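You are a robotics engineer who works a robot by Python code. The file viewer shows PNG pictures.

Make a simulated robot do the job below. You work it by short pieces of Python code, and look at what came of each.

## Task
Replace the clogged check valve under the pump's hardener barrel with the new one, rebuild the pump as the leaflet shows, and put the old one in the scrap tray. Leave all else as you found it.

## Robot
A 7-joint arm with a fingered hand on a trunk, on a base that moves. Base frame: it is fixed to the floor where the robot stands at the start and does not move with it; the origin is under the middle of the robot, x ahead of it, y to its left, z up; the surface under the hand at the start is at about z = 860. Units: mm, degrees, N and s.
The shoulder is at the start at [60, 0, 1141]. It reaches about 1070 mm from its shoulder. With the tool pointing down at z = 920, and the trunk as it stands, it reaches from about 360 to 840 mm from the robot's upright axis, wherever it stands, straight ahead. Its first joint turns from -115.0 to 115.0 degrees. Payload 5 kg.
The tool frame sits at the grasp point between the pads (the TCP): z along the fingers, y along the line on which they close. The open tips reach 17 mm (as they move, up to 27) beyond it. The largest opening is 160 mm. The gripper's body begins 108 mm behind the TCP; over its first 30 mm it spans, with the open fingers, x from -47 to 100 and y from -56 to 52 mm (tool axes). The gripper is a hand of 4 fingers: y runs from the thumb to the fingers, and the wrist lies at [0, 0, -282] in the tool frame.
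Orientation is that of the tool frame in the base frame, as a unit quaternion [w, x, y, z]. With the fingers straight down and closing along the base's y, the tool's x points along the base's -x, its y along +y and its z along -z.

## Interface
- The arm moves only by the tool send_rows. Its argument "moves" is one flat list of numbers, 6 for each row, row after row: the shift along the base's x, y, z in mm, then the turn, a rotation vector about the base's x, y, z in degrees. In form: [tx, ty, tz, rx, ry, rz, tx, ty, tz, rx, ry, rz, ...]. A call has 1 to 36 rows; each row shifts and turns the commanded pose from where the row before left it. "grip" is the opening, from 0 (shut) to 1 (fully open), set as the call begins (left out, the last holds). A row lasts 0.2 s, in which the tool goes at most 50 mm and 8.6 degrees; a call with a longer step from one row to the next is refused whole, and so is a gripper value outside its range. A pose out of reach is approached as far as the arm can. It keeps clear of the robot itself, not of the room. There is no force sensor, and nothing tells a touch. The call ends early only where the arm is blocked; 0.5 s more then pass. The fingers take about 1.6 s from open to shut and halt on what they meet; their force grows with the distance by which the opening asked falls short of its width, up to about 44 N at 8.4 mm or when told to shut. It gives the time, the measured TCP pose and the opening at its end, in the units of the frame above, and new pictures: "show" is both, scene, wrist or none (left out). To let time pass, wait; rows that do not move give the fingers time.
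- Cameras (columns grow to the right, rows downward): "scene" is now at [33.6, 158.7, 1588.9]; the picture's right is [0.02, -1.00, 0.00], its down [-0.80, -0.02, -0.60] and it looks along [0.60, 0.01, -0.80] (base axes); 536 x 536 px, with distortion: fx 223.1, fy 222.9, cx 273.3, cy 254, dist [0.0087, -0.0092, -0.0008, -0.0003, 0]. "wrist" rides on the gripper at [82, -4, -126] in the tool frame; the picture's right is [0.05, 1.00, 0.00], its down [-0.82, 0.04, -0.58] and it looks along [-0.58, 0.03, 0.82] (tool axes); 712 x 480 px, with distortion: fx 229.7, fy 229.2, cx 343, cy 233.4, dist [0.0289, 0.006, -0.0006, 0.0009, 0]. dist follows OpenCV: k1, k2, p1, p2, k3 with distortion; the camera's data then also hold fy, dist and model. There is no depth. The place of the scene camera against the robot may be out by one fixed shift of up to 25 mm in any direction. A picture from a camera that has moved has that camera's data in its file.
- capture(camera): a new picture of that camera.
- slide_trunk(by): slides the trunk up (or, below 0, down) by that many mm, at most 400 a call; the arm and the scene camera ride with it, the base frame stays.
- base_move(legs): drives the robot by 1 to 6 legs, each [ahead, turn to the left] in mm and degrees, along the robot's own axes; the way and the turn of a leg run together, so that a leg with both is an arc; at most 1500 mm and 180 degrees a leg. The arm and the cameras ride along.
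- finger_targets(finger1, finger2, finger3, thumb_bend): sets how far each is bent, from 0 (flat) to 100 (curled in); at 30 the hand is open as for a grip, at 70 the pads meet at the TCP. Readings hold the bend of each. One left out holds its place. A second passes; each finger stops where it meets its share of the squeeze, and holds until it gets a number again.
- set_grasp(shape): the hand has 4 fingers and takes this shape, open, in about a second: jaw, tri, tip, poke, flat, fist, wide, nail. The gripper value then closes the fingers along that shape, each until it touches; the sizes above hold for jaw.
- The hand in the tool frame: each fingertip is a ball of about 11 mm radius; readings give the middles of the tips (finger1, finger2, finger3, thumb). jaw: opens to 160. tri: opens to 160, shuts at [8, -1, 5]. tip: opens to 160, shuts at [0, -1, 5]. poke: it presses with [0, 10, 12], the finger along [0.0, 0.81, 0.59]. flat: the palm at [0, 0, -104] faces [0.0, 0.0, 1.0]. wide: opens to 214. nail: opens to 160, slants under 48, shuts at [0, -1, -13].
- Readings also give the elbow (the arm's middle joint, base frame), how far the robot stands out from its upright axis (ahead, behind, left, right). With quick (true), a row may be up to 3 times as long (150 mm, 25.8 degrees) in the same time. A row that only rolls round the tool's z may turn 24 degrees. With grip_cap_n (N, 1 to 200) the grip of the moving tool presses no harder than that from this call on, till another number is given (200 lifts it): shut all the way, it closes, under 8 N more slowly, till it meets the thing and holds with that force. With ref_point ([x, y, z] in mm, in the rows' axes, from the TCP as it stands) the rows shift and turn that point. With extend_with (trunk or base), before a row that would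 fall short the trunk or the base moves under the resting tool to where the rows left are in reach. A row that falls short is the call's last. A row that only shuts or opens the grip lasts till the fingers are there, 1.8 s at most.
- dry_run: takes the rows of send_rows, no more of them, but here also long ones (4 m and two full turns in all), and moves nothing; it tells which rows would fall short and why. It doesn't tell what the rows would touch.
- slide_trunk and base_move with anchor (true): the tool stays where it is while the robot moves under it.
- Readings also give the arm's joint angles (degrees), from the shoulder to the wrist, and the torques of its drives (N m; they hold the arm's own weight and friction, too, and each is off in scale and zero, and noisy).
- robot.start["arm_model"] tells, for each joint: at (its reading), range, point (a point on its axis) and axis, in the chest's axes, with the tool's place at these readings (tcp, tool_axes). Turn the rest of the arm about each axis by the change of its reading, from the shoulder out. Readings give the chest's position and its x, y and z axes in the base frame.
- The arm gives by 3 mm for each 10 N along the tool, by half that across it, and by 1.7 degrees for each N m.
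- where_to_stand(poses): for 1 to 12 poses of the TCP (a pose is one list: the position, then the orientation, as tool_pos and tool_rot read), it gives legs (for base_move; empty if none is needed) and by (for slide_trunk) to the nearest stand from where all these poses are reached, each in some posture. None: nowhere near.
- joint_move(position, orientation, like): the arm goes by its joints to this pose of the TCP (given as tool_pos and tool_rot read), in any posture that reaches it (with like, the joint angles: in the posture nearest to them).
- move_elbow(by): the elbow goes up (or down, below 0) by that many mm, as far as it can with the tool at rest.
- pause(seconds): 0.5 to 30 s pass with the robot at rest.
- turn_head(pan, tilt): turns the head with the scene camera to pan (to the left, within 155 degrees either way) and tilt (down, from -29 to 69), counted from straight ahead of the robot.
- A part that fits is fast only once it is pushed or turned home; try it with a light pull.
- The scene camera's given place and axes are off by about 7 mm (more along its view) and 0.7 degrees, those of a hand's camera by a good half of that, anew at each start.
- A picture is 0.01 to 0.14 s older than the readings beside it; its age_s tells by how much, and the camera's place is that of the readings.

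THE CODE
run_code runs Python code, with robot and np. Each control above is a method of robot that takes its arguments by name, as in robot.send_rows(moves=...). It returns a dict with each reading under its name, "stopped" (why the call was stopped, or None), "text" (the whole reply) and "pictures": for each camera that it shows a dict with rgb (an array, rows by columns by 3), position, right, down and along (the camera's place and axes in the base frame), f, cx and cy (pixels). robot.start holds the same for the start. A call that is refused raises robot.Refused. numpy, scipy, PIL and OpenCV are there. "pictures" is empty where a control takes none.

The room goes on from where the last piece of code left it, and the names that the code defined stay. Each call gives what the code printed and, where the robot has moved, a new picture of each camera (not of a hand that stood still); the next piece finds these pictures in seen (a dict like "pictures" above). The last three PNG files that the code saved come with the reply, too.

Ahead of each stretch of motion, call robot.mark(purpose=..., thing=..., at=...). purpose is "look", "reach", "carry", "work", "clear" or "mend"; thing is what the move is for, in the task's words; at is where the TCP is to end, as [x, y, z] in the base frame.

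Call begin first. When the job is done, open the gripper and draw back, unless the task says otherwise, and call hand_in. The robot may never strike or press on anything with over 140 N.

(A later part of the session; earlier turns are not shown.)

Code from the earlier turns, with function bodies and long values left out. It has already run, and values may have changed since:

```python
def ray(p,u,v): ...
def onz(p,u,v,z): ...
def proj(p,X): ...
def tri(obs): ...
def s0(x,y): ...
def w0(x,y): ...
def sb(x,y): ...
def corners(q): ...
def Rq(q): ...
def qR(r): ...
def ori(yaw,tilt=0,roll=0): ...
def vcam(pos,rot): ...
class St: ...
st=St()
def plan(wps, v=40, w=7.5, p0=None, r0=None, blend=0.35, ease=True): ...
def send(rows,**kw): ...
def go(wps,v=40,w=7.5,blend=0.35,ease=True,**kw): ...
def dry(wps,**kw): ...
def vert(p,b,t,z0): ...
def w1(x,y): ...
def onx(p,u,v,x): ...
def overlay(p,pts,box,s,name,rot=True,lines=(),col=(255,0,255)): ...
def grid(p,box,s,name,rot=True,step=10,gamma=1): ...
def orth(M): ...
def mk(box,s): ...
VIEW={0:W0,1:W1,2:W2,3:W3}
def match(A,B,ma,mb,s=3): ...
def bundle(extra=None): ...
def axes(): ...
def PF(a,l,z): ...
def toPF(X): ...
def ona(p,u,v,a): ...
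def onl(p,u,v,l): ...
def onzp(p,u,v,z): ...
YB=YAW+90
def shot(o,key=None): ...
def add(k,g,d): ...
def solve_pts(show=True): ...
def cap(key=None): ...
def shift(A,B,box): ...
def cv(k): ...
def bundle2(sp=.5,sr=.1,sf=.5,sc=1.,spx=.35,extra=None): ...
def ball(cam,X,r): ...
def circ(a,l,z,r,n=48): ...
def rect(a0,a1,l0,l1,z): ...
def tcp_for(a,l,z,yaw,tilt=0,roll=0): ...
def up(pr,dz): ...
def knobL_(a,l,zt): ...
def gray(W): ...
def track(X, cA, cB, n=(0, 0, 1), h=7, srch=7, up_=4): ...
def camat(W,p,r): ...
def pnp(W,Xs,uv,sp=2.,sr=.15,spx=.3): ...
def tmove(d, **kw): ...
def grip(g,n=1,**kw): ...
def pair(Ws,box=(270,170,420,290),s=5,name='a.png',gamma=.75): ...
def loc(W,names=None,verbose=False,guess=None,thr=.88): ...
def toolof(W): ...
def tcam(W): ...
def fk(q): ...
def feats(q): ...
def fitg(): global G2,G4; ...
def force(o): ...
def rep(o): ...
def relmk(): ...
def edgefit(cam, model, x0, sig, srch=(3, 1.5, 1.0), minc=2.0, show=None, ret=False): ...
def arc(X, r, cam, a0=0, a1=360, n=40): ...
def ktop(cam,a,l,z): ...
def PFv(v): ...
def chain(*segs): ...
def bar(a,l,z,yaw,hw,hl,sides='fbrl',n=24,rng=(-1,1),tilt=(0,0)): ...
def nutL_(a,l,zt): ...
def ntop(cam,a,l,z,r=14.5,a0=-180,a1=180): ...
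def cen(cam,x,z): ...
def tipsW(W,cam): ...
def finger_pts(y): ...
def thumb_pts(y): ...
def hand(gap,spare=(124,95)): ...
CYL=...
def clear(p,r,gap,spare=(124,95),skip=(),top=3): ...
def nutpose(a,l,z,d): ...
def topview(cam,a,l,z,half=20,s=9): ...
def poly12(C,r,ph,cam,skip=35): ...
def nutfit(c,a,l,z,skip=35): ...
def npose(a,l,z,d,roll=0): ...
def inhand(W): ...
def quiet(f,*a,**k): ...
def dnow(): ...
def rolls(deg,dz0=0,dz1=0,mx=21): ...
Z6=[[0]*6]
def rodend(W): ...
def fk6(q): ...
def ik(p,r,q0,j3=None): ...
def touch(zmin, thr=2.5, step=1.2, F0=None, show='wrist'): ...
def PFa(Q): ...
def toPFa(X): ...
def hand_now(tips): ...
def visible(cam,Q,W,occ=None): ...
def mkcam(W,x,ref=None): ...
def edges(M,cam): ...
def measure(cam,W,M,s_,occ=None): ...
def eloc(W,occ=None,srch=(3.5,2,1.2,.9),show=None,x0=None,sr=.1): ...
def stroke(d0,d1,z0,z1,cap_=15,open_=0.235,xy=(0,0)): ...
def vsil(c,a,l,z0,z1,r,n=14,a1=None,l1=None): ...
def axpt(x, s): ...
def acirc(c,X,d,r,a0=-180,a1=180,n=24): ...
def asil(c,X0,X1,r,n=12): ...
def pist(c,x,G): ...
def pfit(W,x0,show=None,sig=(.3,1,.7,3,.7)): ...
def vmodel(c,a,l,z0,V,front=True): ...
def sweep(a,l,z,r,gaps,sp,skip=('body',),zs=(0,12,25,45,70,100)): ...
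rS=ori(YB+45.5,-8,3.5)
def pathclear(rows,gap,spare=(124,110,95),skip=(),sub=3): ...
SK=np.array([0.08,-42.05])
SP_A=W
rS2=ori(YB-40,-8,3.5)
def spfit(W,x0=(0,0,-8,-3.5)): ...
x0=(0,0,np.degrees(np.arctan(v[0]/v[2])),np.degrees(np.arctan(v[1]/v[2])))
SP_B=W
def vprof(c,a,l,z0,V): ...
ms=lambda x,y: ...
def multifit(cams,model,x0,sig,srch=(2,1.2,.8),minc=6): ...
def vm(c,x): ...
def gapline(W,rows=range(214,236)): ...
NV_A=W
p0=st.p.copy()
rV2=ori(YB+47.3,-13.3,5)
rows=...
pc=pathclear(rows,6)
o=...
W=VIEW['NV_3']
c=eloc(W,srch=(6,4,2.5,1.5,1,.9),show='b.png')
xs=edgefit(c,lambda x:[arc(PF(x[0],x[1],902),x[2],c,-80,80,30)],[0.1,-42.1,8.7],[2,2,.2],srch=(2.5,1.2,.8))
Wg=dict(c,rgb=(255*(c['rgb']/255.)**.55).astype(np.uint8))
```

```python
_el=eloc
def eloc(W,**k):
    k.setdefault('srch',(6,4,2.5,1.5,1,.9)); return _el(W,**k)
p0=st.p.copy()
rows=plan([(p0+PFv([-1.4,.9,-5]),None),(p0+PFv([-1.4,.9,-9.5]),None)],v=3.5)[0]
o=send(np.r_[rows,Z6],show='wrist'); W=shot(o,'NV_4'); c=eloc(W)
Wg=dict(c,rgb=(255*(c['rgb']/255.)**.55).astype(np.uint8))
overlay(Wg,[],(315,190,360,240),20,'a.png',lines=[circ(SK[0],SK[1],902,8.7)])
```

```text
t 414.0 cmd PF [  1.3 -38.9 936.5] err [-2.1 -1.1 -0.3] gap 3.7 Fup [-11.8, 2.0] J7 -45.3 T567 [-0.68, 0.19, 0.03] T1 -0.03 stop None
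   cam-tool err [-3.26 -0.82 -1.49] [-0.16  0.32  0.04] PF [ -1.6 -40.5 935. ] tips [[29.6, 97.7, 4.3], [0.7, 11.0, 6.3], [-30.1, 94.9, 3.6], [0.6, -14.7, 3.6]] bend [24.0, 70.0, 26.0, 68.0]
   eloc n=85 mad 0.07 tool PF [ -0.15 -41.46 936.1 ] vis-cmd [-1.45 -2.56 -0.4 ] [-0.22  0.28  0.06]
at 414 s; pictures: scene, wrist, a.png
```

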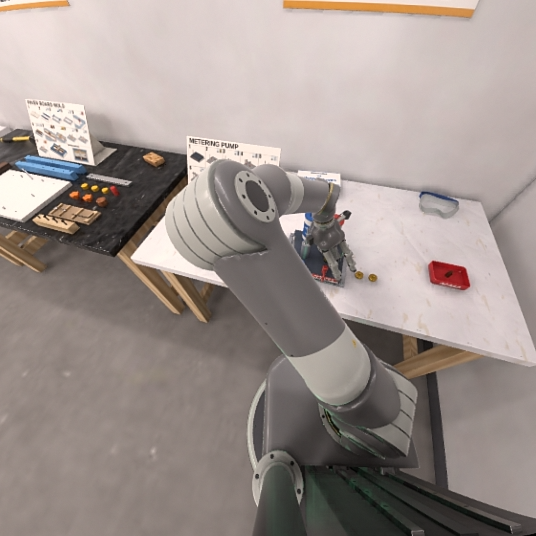

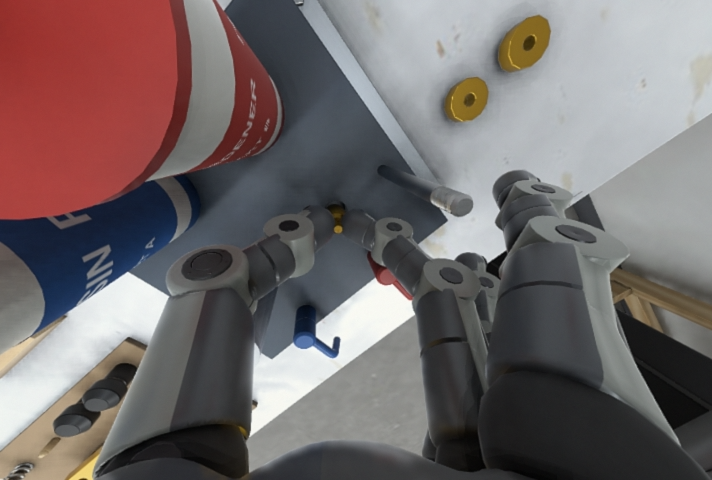

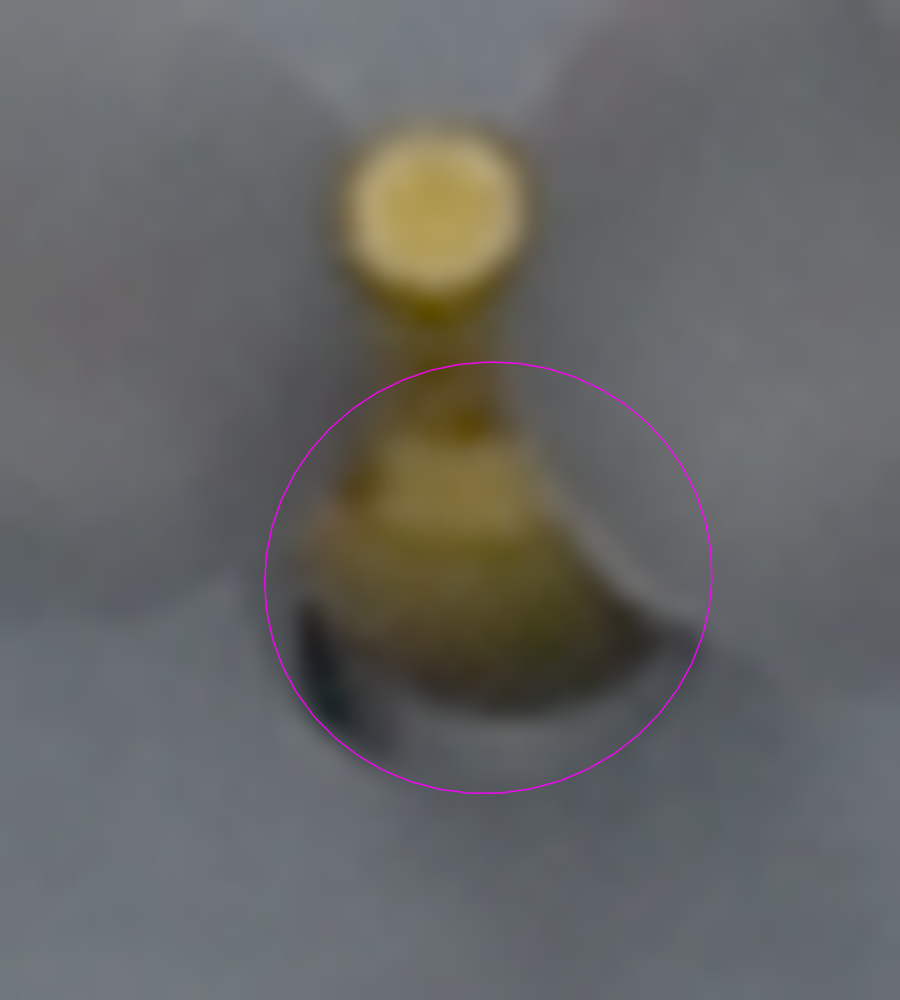

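```python
robot.mark(purpose='work',thing='new check valve',at=[float(x) for x in PF(0.5,-39.5,924)])
o=send([list(PFv([-.8,-.6,-.8]))+[0,0,0],[0,0,-2.2,0,0,0],[0,0,-2.2,0,0,0]]+Z6,show='wrist'); W1=shot(o,'NV_5'); F0=np.array(force(o)); c=eloc(W1)
if toPF(c['tp'])[2]-st.p[2]<1.2:
    o=touch(922.5,thr=5,step=1.8,F0=F0); W=shot(o,'NV_6'); c=eloc(W)
else: W=W1
pair([VIEW['NV_4'],W1,W],box=(320,195,358,240),s=13,gamma=.55)
```

```text
t 415.0 cmd PF [  0.5 -39.5 931.3] err [-1.4 -1.1  0.4] gap 3.7 Fup [-9.2, -0.2] J7 -45.8 T567 [-0.35, 0.22, -0.05] T1 0.07 stop None
   cam-tool err [-1.49 -0.85 -1.13] [-0.22  0.31 -0.01] PF [ -0.7 -40.7 930.2] tips [[29.6, 97.7, 4.3], [0.7, 11.0, 6.3], [-30.1, 94.9, 3.6], [0.6, -14.7, 3.6]] bend [24.0, 70.0, 26.0, 68.0]
   eloc n=81 mad 0.10 tool PF [ -1.29 -41.74 931.1 ] vis-cmd [-1.79 -2.24 -0.2 ] [-0.25  0.27  0.07]
   z 929.5 dF [2.6 1.6]
   z 927.7 dF [0.1 0.8]
   z 925.9 dF [-0.1 -1. ]
   z 924.1 dF [1.7 2. ]
   z 922.5 dF [1.8 4.4]
   cam-tool err [-1.96 -0.51  1.29] [-0.27  0.25  0.04] PF [ -1.3 -40.5 923.8] tips [[29.6, 97.7, 4.3], [0.7, 11.0, 6.3], [-30.1, 94.9, 3.6], [0.4, -14.8, 3.7]] bend [24.0, 70.0, 26.0, 68.0]
   eloc n=77 mad 0.08 tool PF [ -0.86 -41.91 923.71] vis-cmd [-1.36 -2.41  1.21] [-0.27  0.25  0.07]
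at 417 s; pictures: scene, wrist, a.png
```

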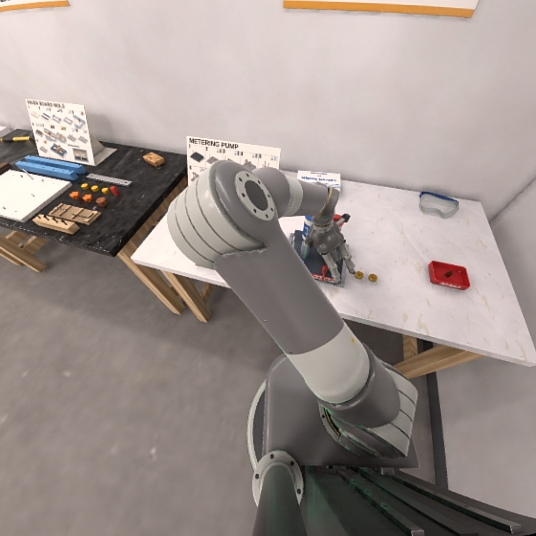

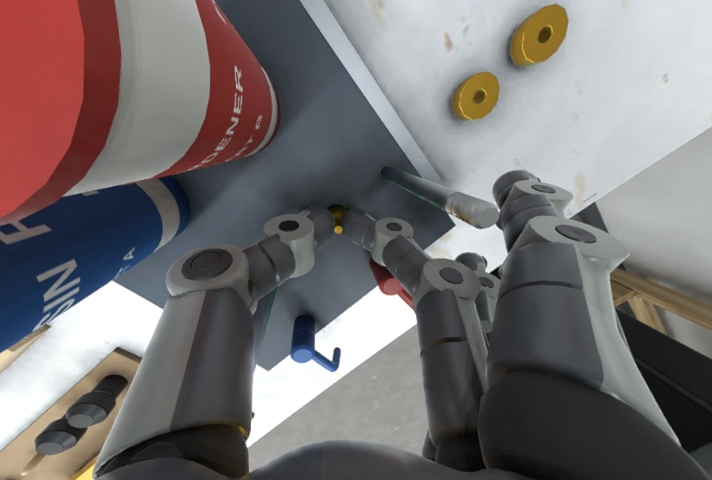

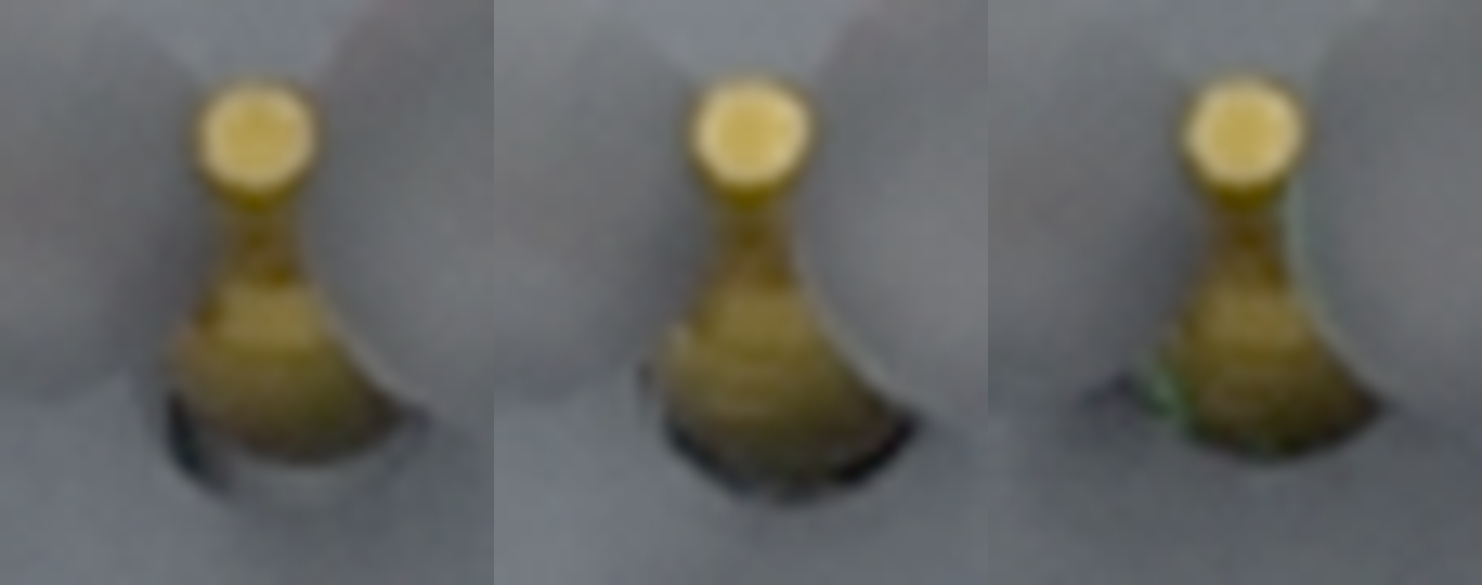

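```python
o=send([[0,0,-1.2,0,0,0]]*2+Z6,show='wrist'); W=shot(o,'NV_B'); c=eloc(W); NV_B=W
pair([VIEW['NV_6'],W],box=(320,195,358,240),s=13,gamma=.55)
```

```text
t 418.2 cmd PF [  0.5 -39.5 920.1] err [-1.6 -1.   3.5] gap 3.9 Fup [0.1, 7.3] J7 -46.7 T567 [0.14, -0.24, 0.0] T1 -0.06 stop None
   cam-tool err [-2.63 -1.6   3.47] [-0.16  0.13 -0.03] PF [ -1.6 -41.7 923.6] tips [[29.6, 97.7, 4.3], [0.7, 11.0, 6.3], [-30.1, 94.9, 3.6], [0.4, -14.8, 3.7]] bend [24.0, 70.0, 26.0, 68.0]
   eloc n=76 mad 0.06 tool PF [ -0.92 -42.12 922.82] vis-cmd [-1.42 -2.62  2.72] [-0.28  0.09  0.04]
at 418 s; pictures: scene, wrist, a.png
```

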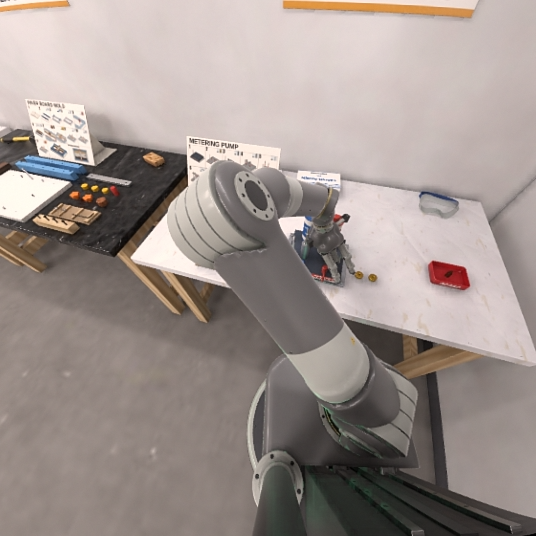

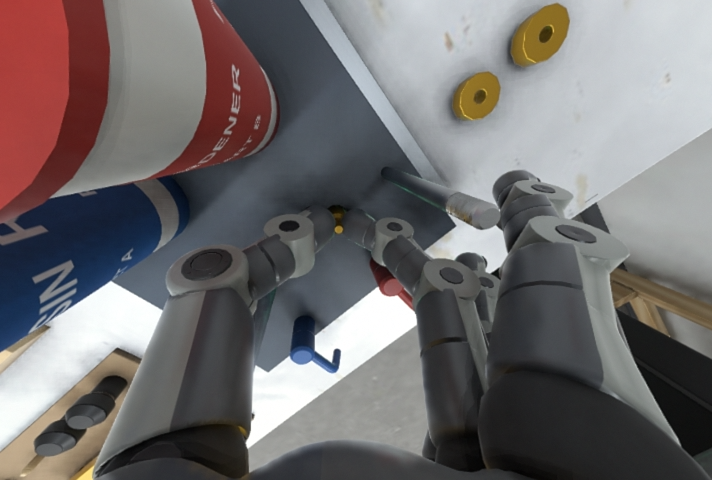

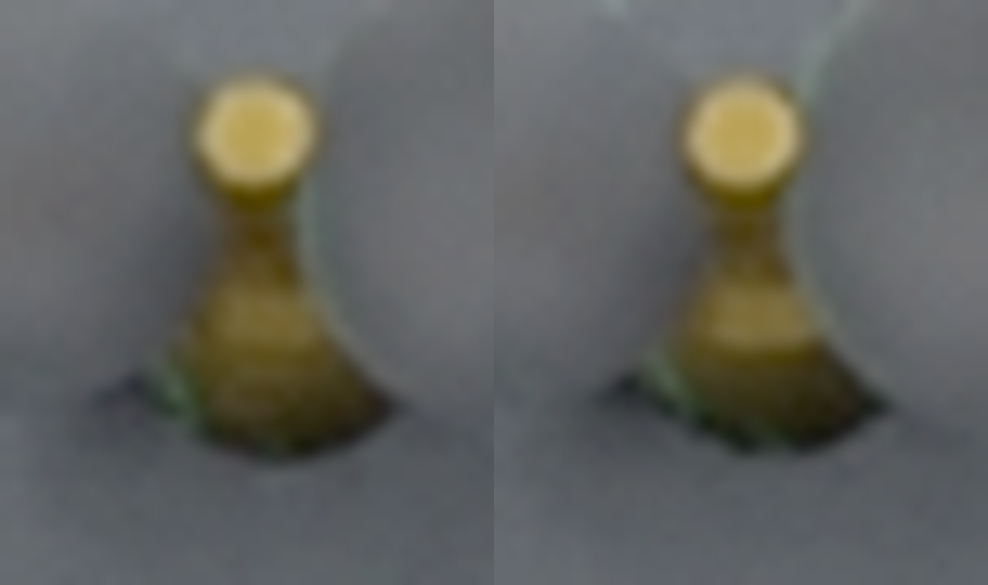

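```python
robot.mark(purpose='clear',thing='new check valve',at=[float(x) for x in st.p+[0,0,60]])
o=send([[0,0,3.2,0,0,0]]+Z6+[[0,0,.5,0,0,0]],grip=0.125)
o=send(np.r_[plan([(PF(1.2,-39.8,949),None)],v=9)[0],Z6],show='wrist'); W=shot(o,'NV_C'); c=eloc(W); cNVC=c
f=lambda y:[arc(PF(SK[0],SK[1],y[0]),y[1],c,-160,160,40),arc(PF(SK[0],SK[1],y[2]),y[3],c,-170,170,20),arc(PF(SK[0],SK[1],902),8.7,c,-80,80,20)]
y=edgefit(c,f,[915,7.4,926,2.4],[4,.4,4,.3],srch=(1.5,1,.8))
pair([VIEW['OV_0'],W],box=(318,190,352,228),s=20,gamma=.55)
```

```text
t 419.2 cmd PF [  0.5 -39.5 923.8] err [-2.3 -0.4  0.9] gap 20.9 Fup [-7.0, 0.7] J7 -46.6 T567 [-0.51, 0.11, 0.02] T1 0.2 stop None
t 420.6 cmd PF [  1.2 -39.8 949. ] err [-1.5 -1.9  0.4] gap 18.6 Fup [-6.2, -0.0] J7 -44.3 T567 [-0.51, 0.1, -0.02] T1 0.66 stop None
   cam-tool err [-2.08 -1.19  0.72] [-0.26  0.27  0.14] PF [ -0.5 -41.5 949.7] tips [[30.8, 124.5, -14.6], [-0.2, 19.9, 6.9], [-29.9, 124.5, -15.8], [0.1, -23.0, 3.5]] bend [2.0, 65.0, 2.0, 65.0]
   eloc n=82 mad 0.06 tool PF [ -0.49 -42.09 949.05] vis-cmd [-1.69 -2.29  0.05] [-0.2   0.42  0.1 ]
   edgefit [916.14   7.04 928.     2.46] n 78 / 80 mad 0.11
at 421 s; pictures: scene, wrist, a.png
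```

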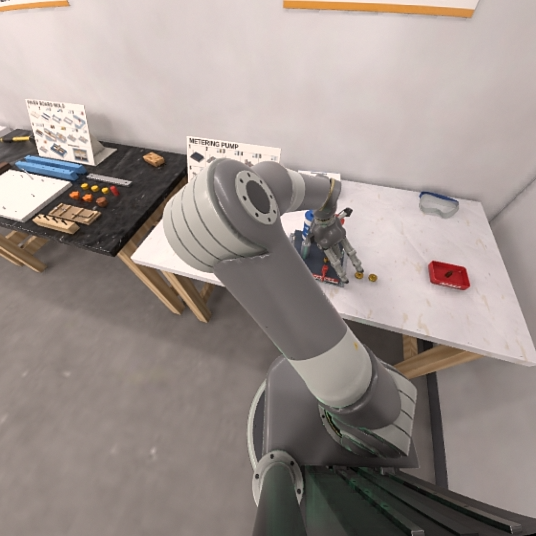

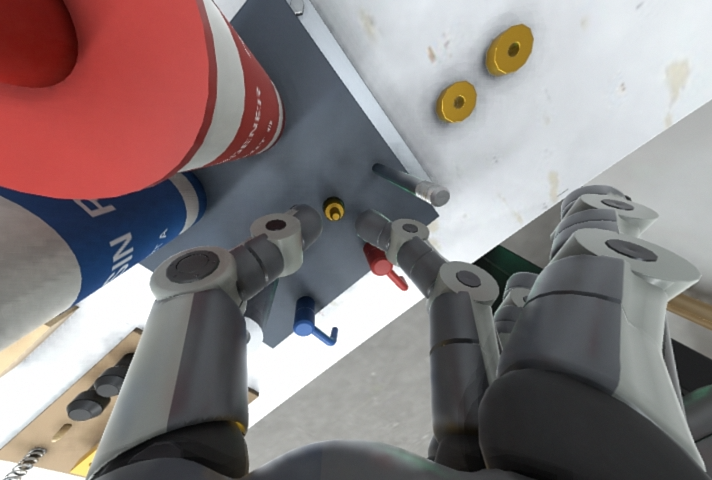

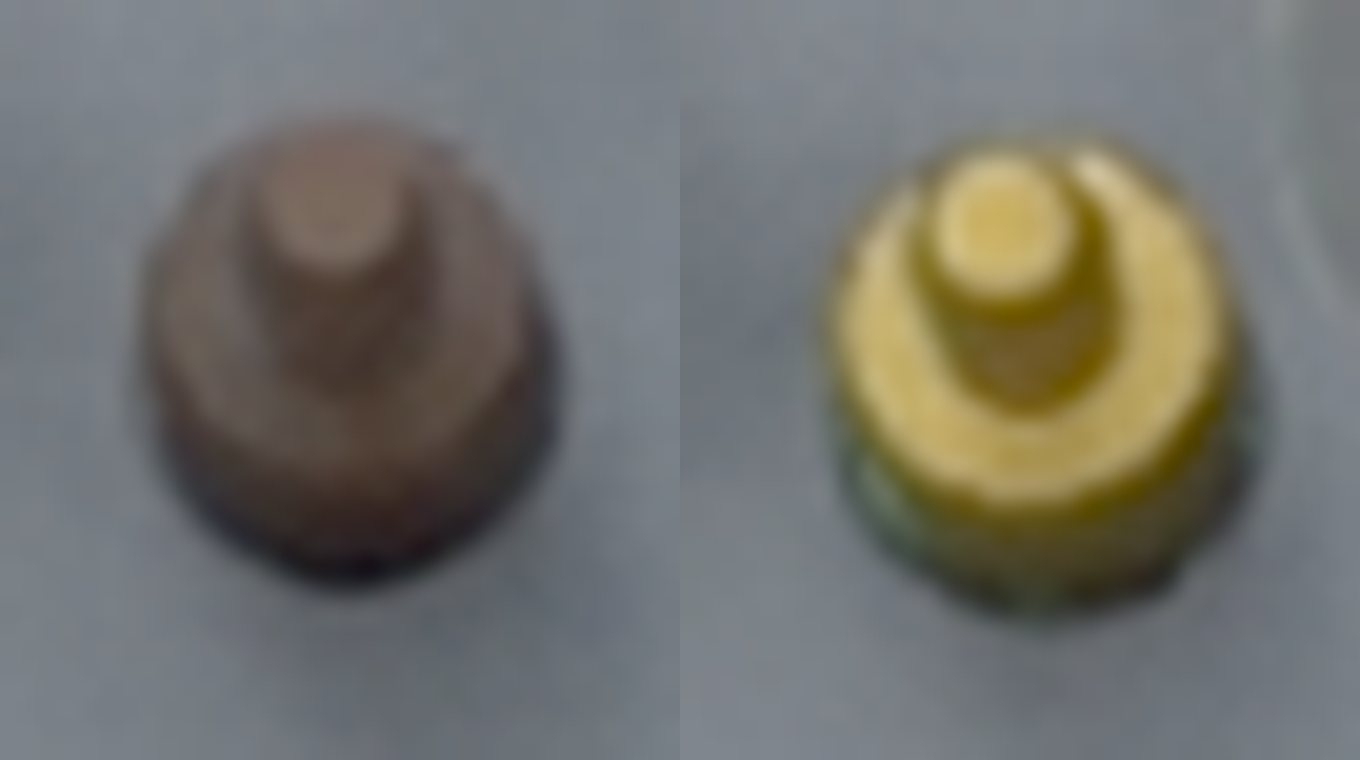

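```python
CYL['valve']=(0.05,-42.1,8,902,927)
robot.mark(purpose='reach',thing='spring',at=[float(x) for x in PF(5.6,422,895)])
rows=chain(([(PF(1.5,-41,1020),None),(PF(0,-42,1095),None),(PF(-10,90,1102),ori(YB+10,-10,4)),(PF(4,390,1000),rS2),(PF(5.6,422,960),None),(PF(5.6,422,926),None)],dict(v=38,w=8)))
pc=pathclear(rows,28); print(pc,len(rows))
if pc[0][0]>4:
    o=send(np.r_[rows,Z6,Z6],grip=0.18,show='wrist'); W=shot(o,'SP_5'); c=eloc(W); cSP5=c
    f=lambda y:[arc(PF(y[0],y[1],903.3),7.15,c,95,265,24),arc(PF(y[2],y[3],868.6),7.15,c,-85,85,24)]
    y=edgefit(c,f,[3.1,421,3.1,421],[2,2,2,2],srch=(2,1.2,.8))
    overlay(c,[],(315,185,360,240),20,'a.png',lines=f(y))
```

```text
[(9.6, 'rodB', 'body', 0), (13.3, 'lidB', 'th_1', 1), (17.2, 'pegA', 'f2_0', 20), (17.6, 'tieR', 'f2_0', 1)] 21
t 425.4 cmd PF [  5.6 422.  926. ] err [-2.2  1.2 -2.5] gap 26.9 Fup [-1.4, 3.0] J7 113.1 T567 [0.05, -0.11, -0.09] T1 -0.13 stop None
   cam-tool err [-2.55  1.21 -0.86] [ 0.15  0.13 -0.07] PF [  2.8 422.5 925.1] tips [[30.8, 124.5, -14.6], [-0.1, 25.4, 7.1], [-29.9, 124.5, -15.8], [0.2, -26.9, 3.6]] bend [2.0, 63.0, 2.0, 63.0]
   eloc n=63 mad 0.12 tool PF [  2.25 421.59 925.  ] vis-cmd [-3.35 -0.41 -1.  ] [ 0.17  0.32 -0.19]
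   edgefit [  2.97 419.62   3.51 422.53] n 38 / 48 mad 0.17
at 425 s; pictures: scene, wrist, a.png
```

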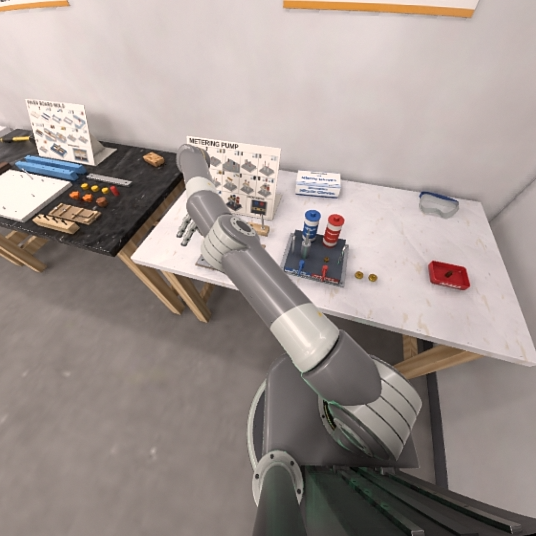

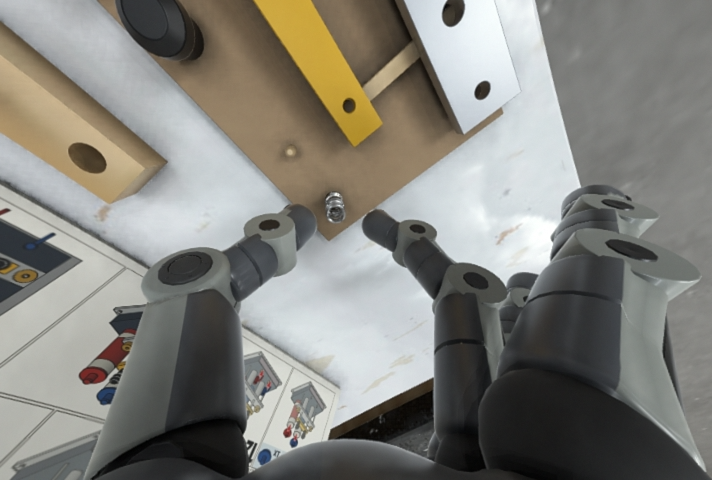

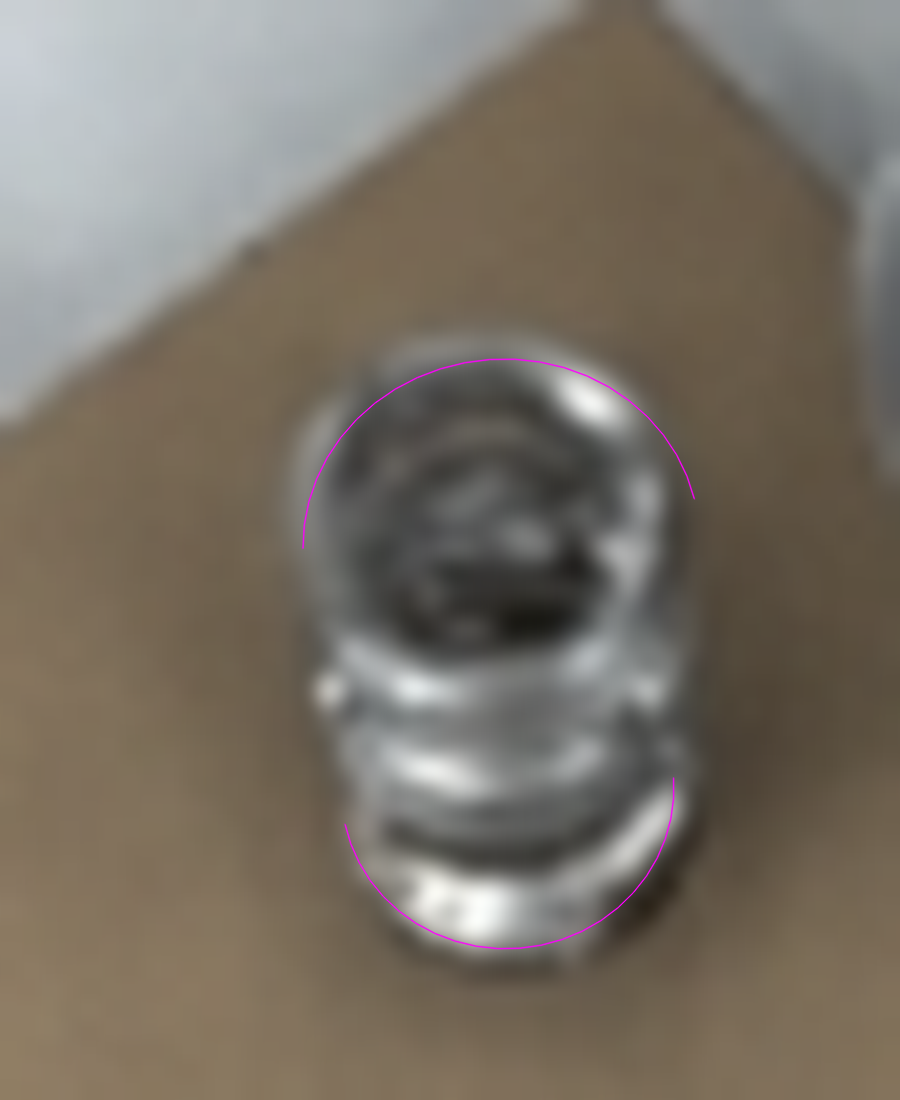

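```python
rows=plan([(PF(6.6,421.7,915),None),(PF(6.6,421.7,895.2),None)],v=7)[0]
o=send(np.r_[rows,Z6],show='wrist'); W=shot(o,'SP_6'); c=eloc(W); cSP6=c
pair([SP_B,W],box=(315,190,365,250),s=14,gamma=.8)
f=lambda y:[arc(PF(y[0],y[1],903.3),7.15,c,95,265,24),arc(PF(y[2],y[3],868.6),7.15,c,-85,85,24)]
overlay(c,[],(315,190,365,250),14,'b.png',lines=f([3.2,421.1,3.2,421.1]))
```

```text
t 426.8 cmd PF [  6.6 421.7 895.2] err [-2.4  0.3 -0.7] gap 26.9 Fup [-2.5, 3.3] J7 110.6 T567 [0.09, -0.13, -0.06] T1 0.07 stop None
   cam-tool err [-2.15 -0.85 -1.16] [ 0.04  0.28 -0.14] PF [  4.7 420.3 894. ] tips [[30.8, 124.5, -14.6], [-0.1, 25.4, 7.1], [-29.9, 124.5, -15.8], [0.2, -26.9, 3.6]] bend [2.0, 63.0, 2.0, 63.0]
   eloc n=56 mad 0.11 tool PF [  4.07 420.58 894.82] vis-cmd [-2.53 -1.12 -0.38] [ 0.1   0.36 -0.24]
at 427 s; pictures: scene, wrist, a.png, b.png
```

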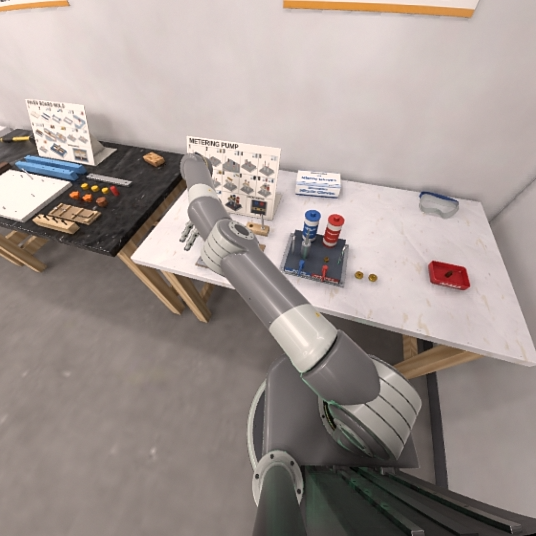

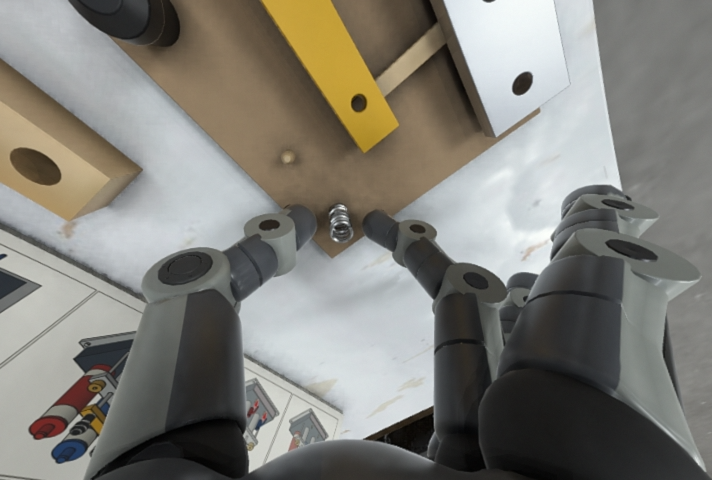

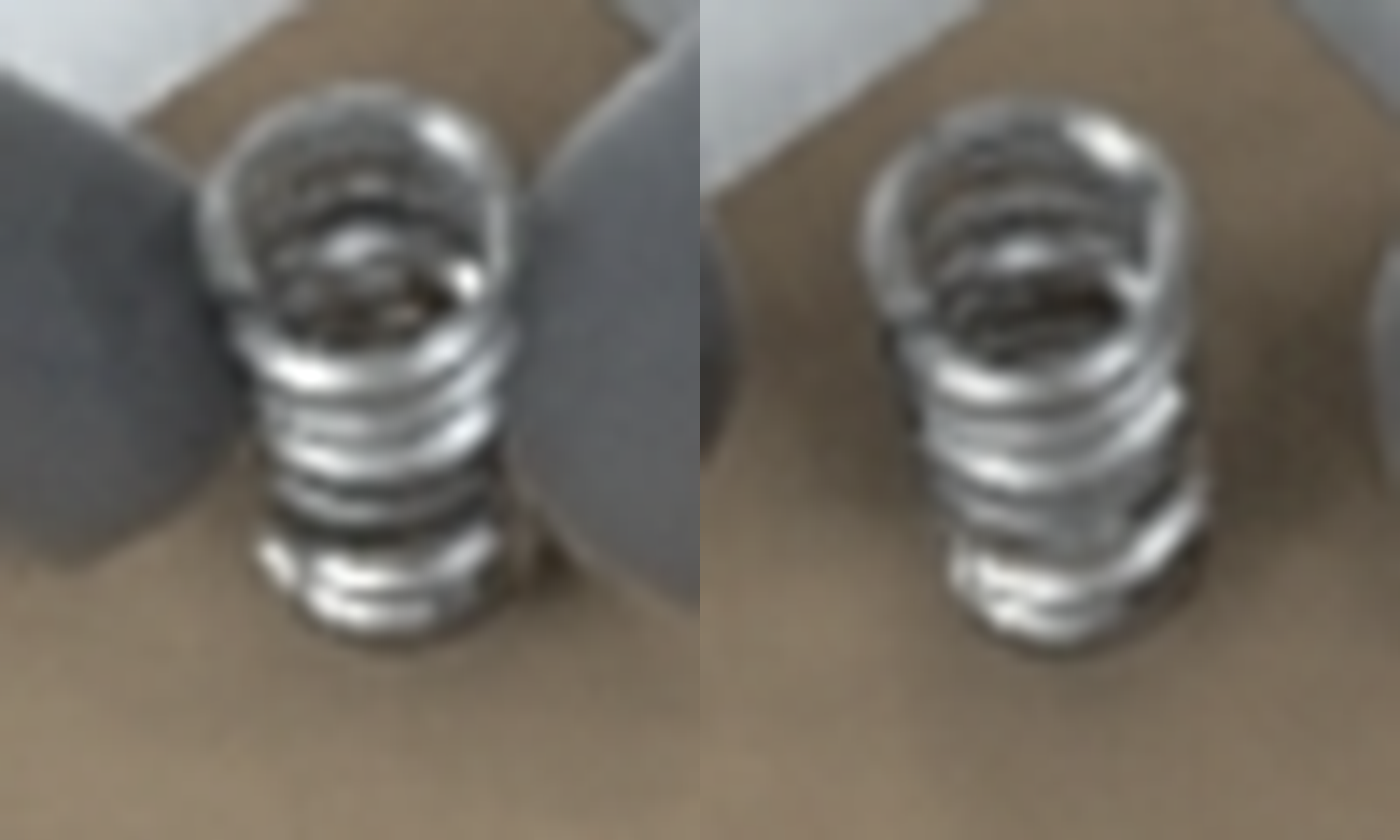

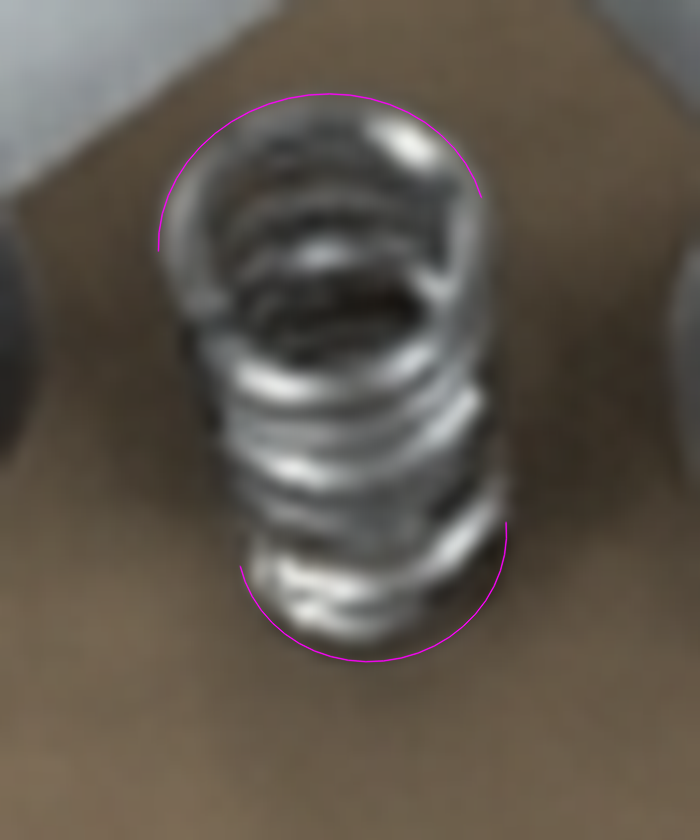

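```python
rows=np.array(Z6*3,float); v=st.r.apply([0,1.35,0]); v[2]=0; rows[0,:3]=v
o=send(rows,grip=0,grip_cap_n=8); o=send(Z6*2,show='wrist'); SP_D=shot(o,'SP_D')
if 8<o['finger_gap']<14:
    robot.mark(purpose='carry',thing='spring',at=[float(x) for x in PF(2.5,-40,942)])
    p0=st.p.copy()
    rows=chain(([(p0+[0,0,16],None)],dict(v=4,ease=False)),([(p0+[0,0,45],None)],dict(v=10,ease=False)))
    o=send(np.r_[rows,Z6],show='wrist'); W=shot(o,'SP_7')
    pair([SP_A,SP_D,W],box=(320,190,360,250),s=12,gamma=.8)
```

```text
t 427.9 cmd PF [  5.6 422.6 895.2] err [-1.3  1.3  0.2] gap 8.7 Fup [-0.6, 2.1] J7 110.5 T567 [0.16, -0.11, -0.08] T1 0.33 stop None
t 428.8 cmd PF [  5.6 422.6 895.2] err [-1.4  1.3  0. ] gap 9.3 Fup [-1.4, 2.4] J7 110.5 T567 [0.12, -0.23, -0.01] T1 0.2 stop None
   cam-tool err [-3.14  0.19 -1.86] [ 0.14  0.13 -0.11] PF [  2.5 422.  893.3] tips [[29.8, 101.7, 1.4], [-0.9, 14.9, 5.9], [-29.8, 102.2, 2.0], [-0.3, -18.1, 3.8]] bend [21.0, 68.0, 21.0, 68.0]
t 430.6 cmd PF [  5.6 422.6 940.2] err [-1.3 -1.3 -0.6] gap 9.3 Fup [-0.6, 0.7] J7 114.4 T567 [0.24, -0.25, -0.01] T1 0.59 stop None
   cam-tool err [-1.88 -0.14 -1.22] [ 0.17  0.11 -0.13] PF [  3.8 422.  939. ] tips [[29.9, 93.9, 4.0], [-0.9, 14.9, 5.9], [-29.4, 97.4, 4.1], [-0.3, -18.1, 3.8]] bend [28.0, 68.0, 24.0, 68.0]
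at 431 s; pictures: scene, wrist, a.png
```

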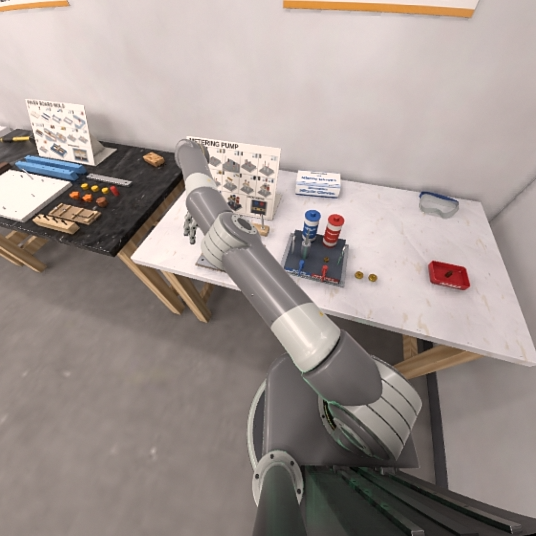

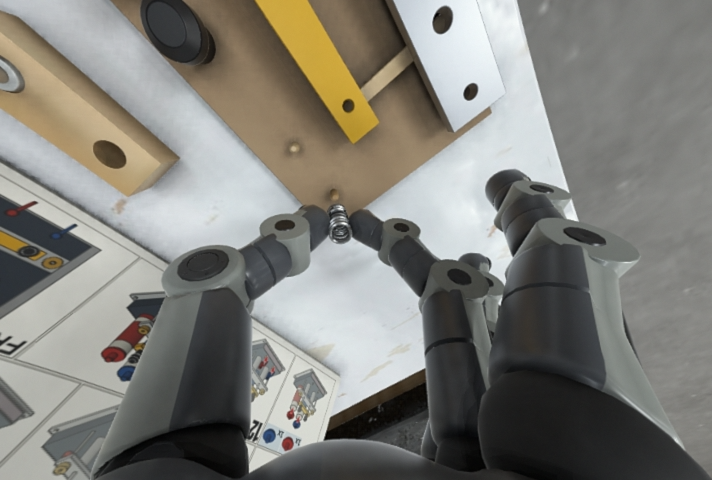

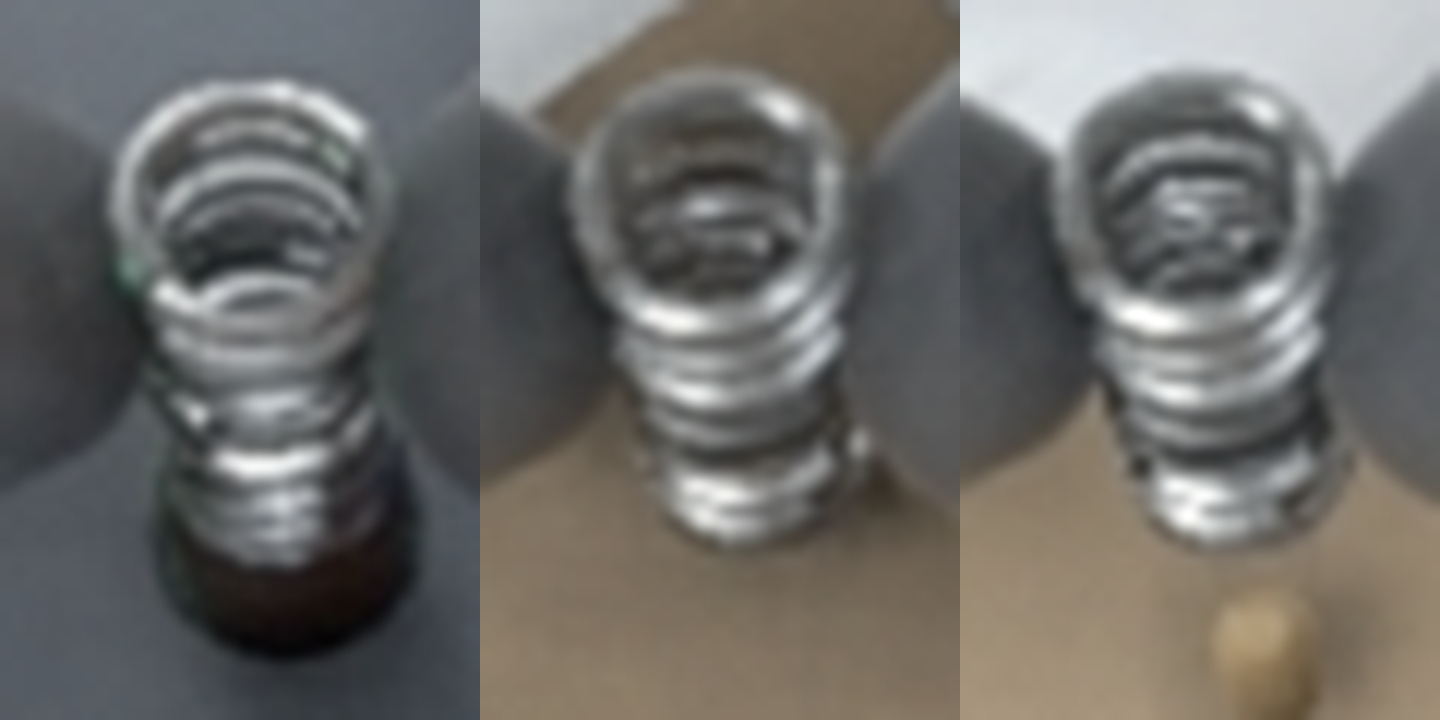

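```python
CYL['pegA']=(3.1,420.9,4,868,882)
rows=chain(([(PF(4,395,1000),None),(PF(-10,110,1104),ori(YB+10,-8,3.5)),(PF(2.3,-40.3,1100),rS),(PF(2.3,-40.3,1030),None),(PF(2.3,-40.3,995),None)],dict(v=34,w=8)),([(PF(2.3,-40.3,963),None)],dict(v=12)))
pc=pathclear(rows,12); print(pc,len(rows))
if pc[0][0]>7:
    o=send(np.r_[rows,Z6,Z6],show='wrist'); W=shot(o,'SP_8'); c=eloc(W); cSP8=c
    yb,L,tc=spfit(W,x0)
    print('spring bottom',toPF(c['tp']+c['tr'].apply(axpt(yb,27)[0])).round(2))
    Wg=dict(c,rgb=(255*(c['rgb']/255.)**.6).astype(np.uint8))
    overlay(Wg,[],(315,185,360,250),16,'a.png',lines=[circ(SK[0],SK[1],902,8.7),circ(SK[0],SK[1],915,7.5)]+[c['tp']+c['tr'].apply(l) for l in L])
```

```text
[(15.6, 'lidB', 'th_1', 21), (17.5, 'tieR', 'f2_0', 20), (35.0, 'rodB', 'th_0', 13), (38.0, 'lidR', 'th_0', 17)] 24
t 435.9 cmd PF [  2.3 -40.3 963. ] err [-1.3 -1.  -0.9] gap 8.8 Fup [-10.4, 2.4] J7 -45.4 T567 [-0.48, 0.11, -0.01] T1 0.13 stop None
   cam-tool err [-1.42 -0.4  -1.68] [ 0.08  0.31 -0.24] PF [  1.  -41.  961.3] tips [[29.9, 93.9, 4.0], [-0.9, 14.9, 5.9], [-29.4, 97.4, 4.1], [-0.3, -18.1, 3.8]] bend [28.0, 68.0, 24.0, 68.0]
   eloc n=102 mad 0.13 tool PF [  0.47 -42.24 961.51] vis-cmd [-1.83 -1.94 -1.49] [ 0.16  0.28 -0.14]
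   edgefit [  0.08   0.12 -10.69  -3.94] n 40 / 48 mad 0.17
spring bottom [ -0.46 -41.31 934.57]
at 436 s; pictures: scene, wrist, a.png
```

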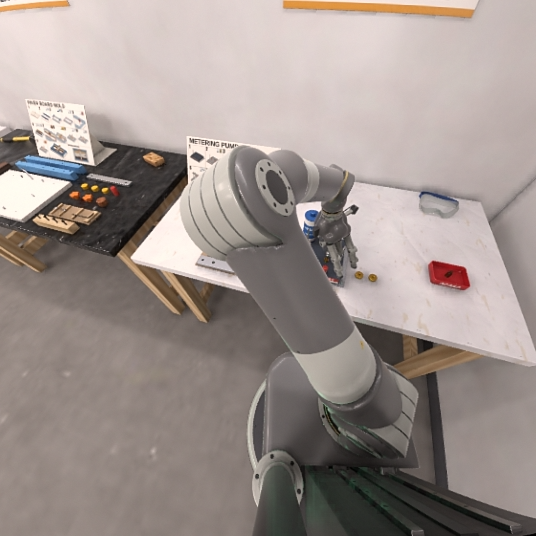

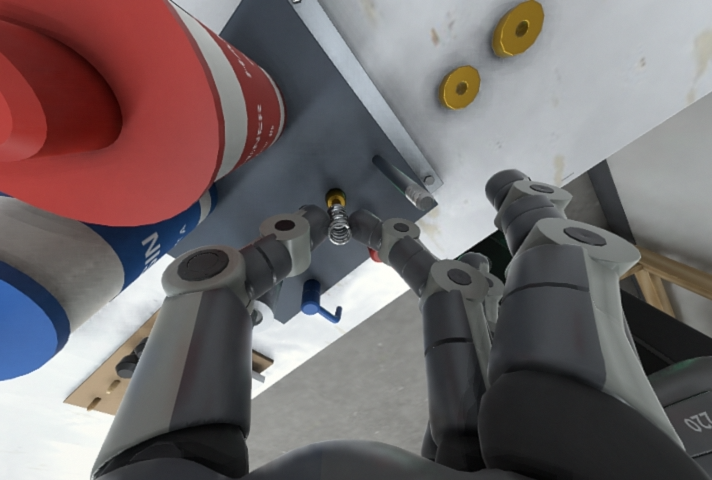

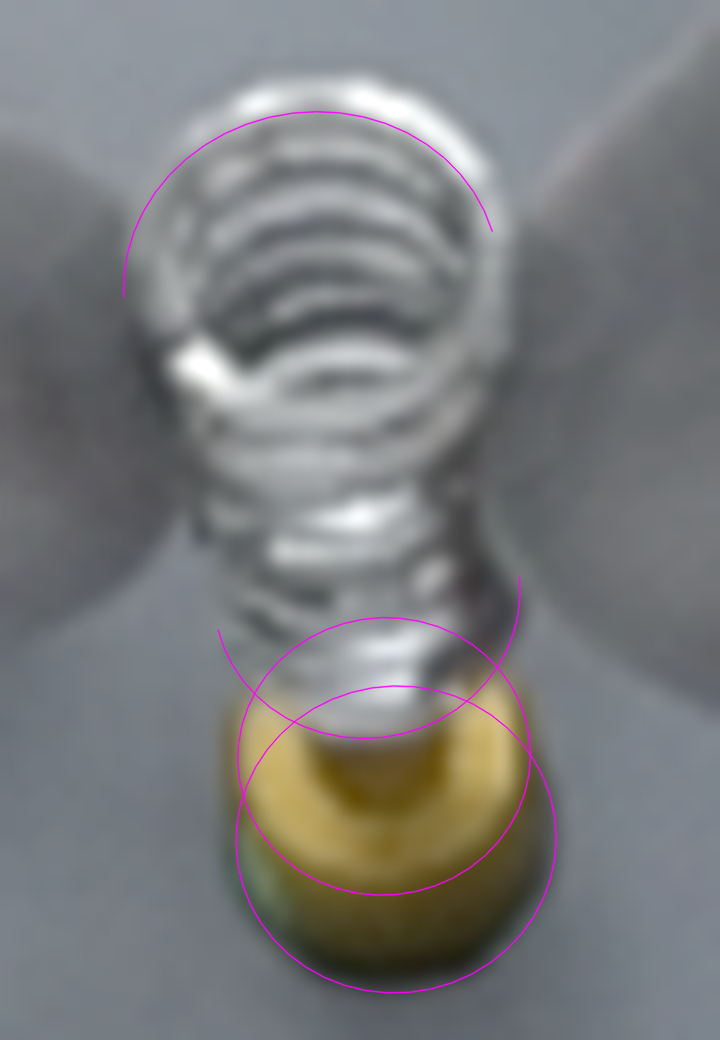

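```python
p0=st.p.copy()
rows=plan([(p0+PFv([.6,-.3,-6]),None),(p0+PFv([.6,-.3,-17]),None)],v=4)[0]
o=send(np.r_[rows,Z6],show='wrist'); W1=shot(o,'SP_9'); c=eloc(W1)
o=touch(941.5,thr=2.8,step=1.5); W=shot(o,'SP_E'); c=eloc(W)
pair([SP_A,W1,W],box=(320,185,360,250),s=12,gamma=.7)
```

```text
t 437.6 cmd PF [  2.9 -40.6 946. ] err [-1.4 -1.5  0.3] gap 9.3 Fup [-9.7, 1.8] J7 -47.2 T567 [-0.45, 0.05, 0.03] T1 0.28 stop None
   cam-tool err [-2.78 -1.74  0.52] [ 0.21  0.29 -0.23] PF [  0.7 -43.  946.5] tips [[29.9, 93.9, 4.0], [-0.9, 14.9, 5.9], [-30.3, 95.8, 4.4], [0.2, -17.3, 4.4]] bend [28.0, 68.0, 26.0, 67.0]
   eloc n=80 mad 0.11 tool PF [  0.93 -42.74 944.81] vis-cmd [-1.97 -2.14 -1.19] [ 0.13  0.32 -0.15]
   z 944.5 dF [4.  0.1]
   cam-tool err [-2.64  0.56 -2.6 ] [ 0.15  0.33 -0.15] PF [  0.2 -40.7 941.9] tips [[29.9, 93.9, 4.0], [-0.9, 14.9, 5.9], [-30.0, 94.4, 4.5], [0.2, -17.3, 4.4]] bend [28.0, 68.0, 27.0, 67.0]
   eloc n=85 mad 0.07 tool PF [  0.84 -42.47 943.37] vis-cmd [-2.06 -1.87 -1.13] [ 0.12  0.28 -0.14]
at 438 s; pictures: scene, wrist, a.png
```

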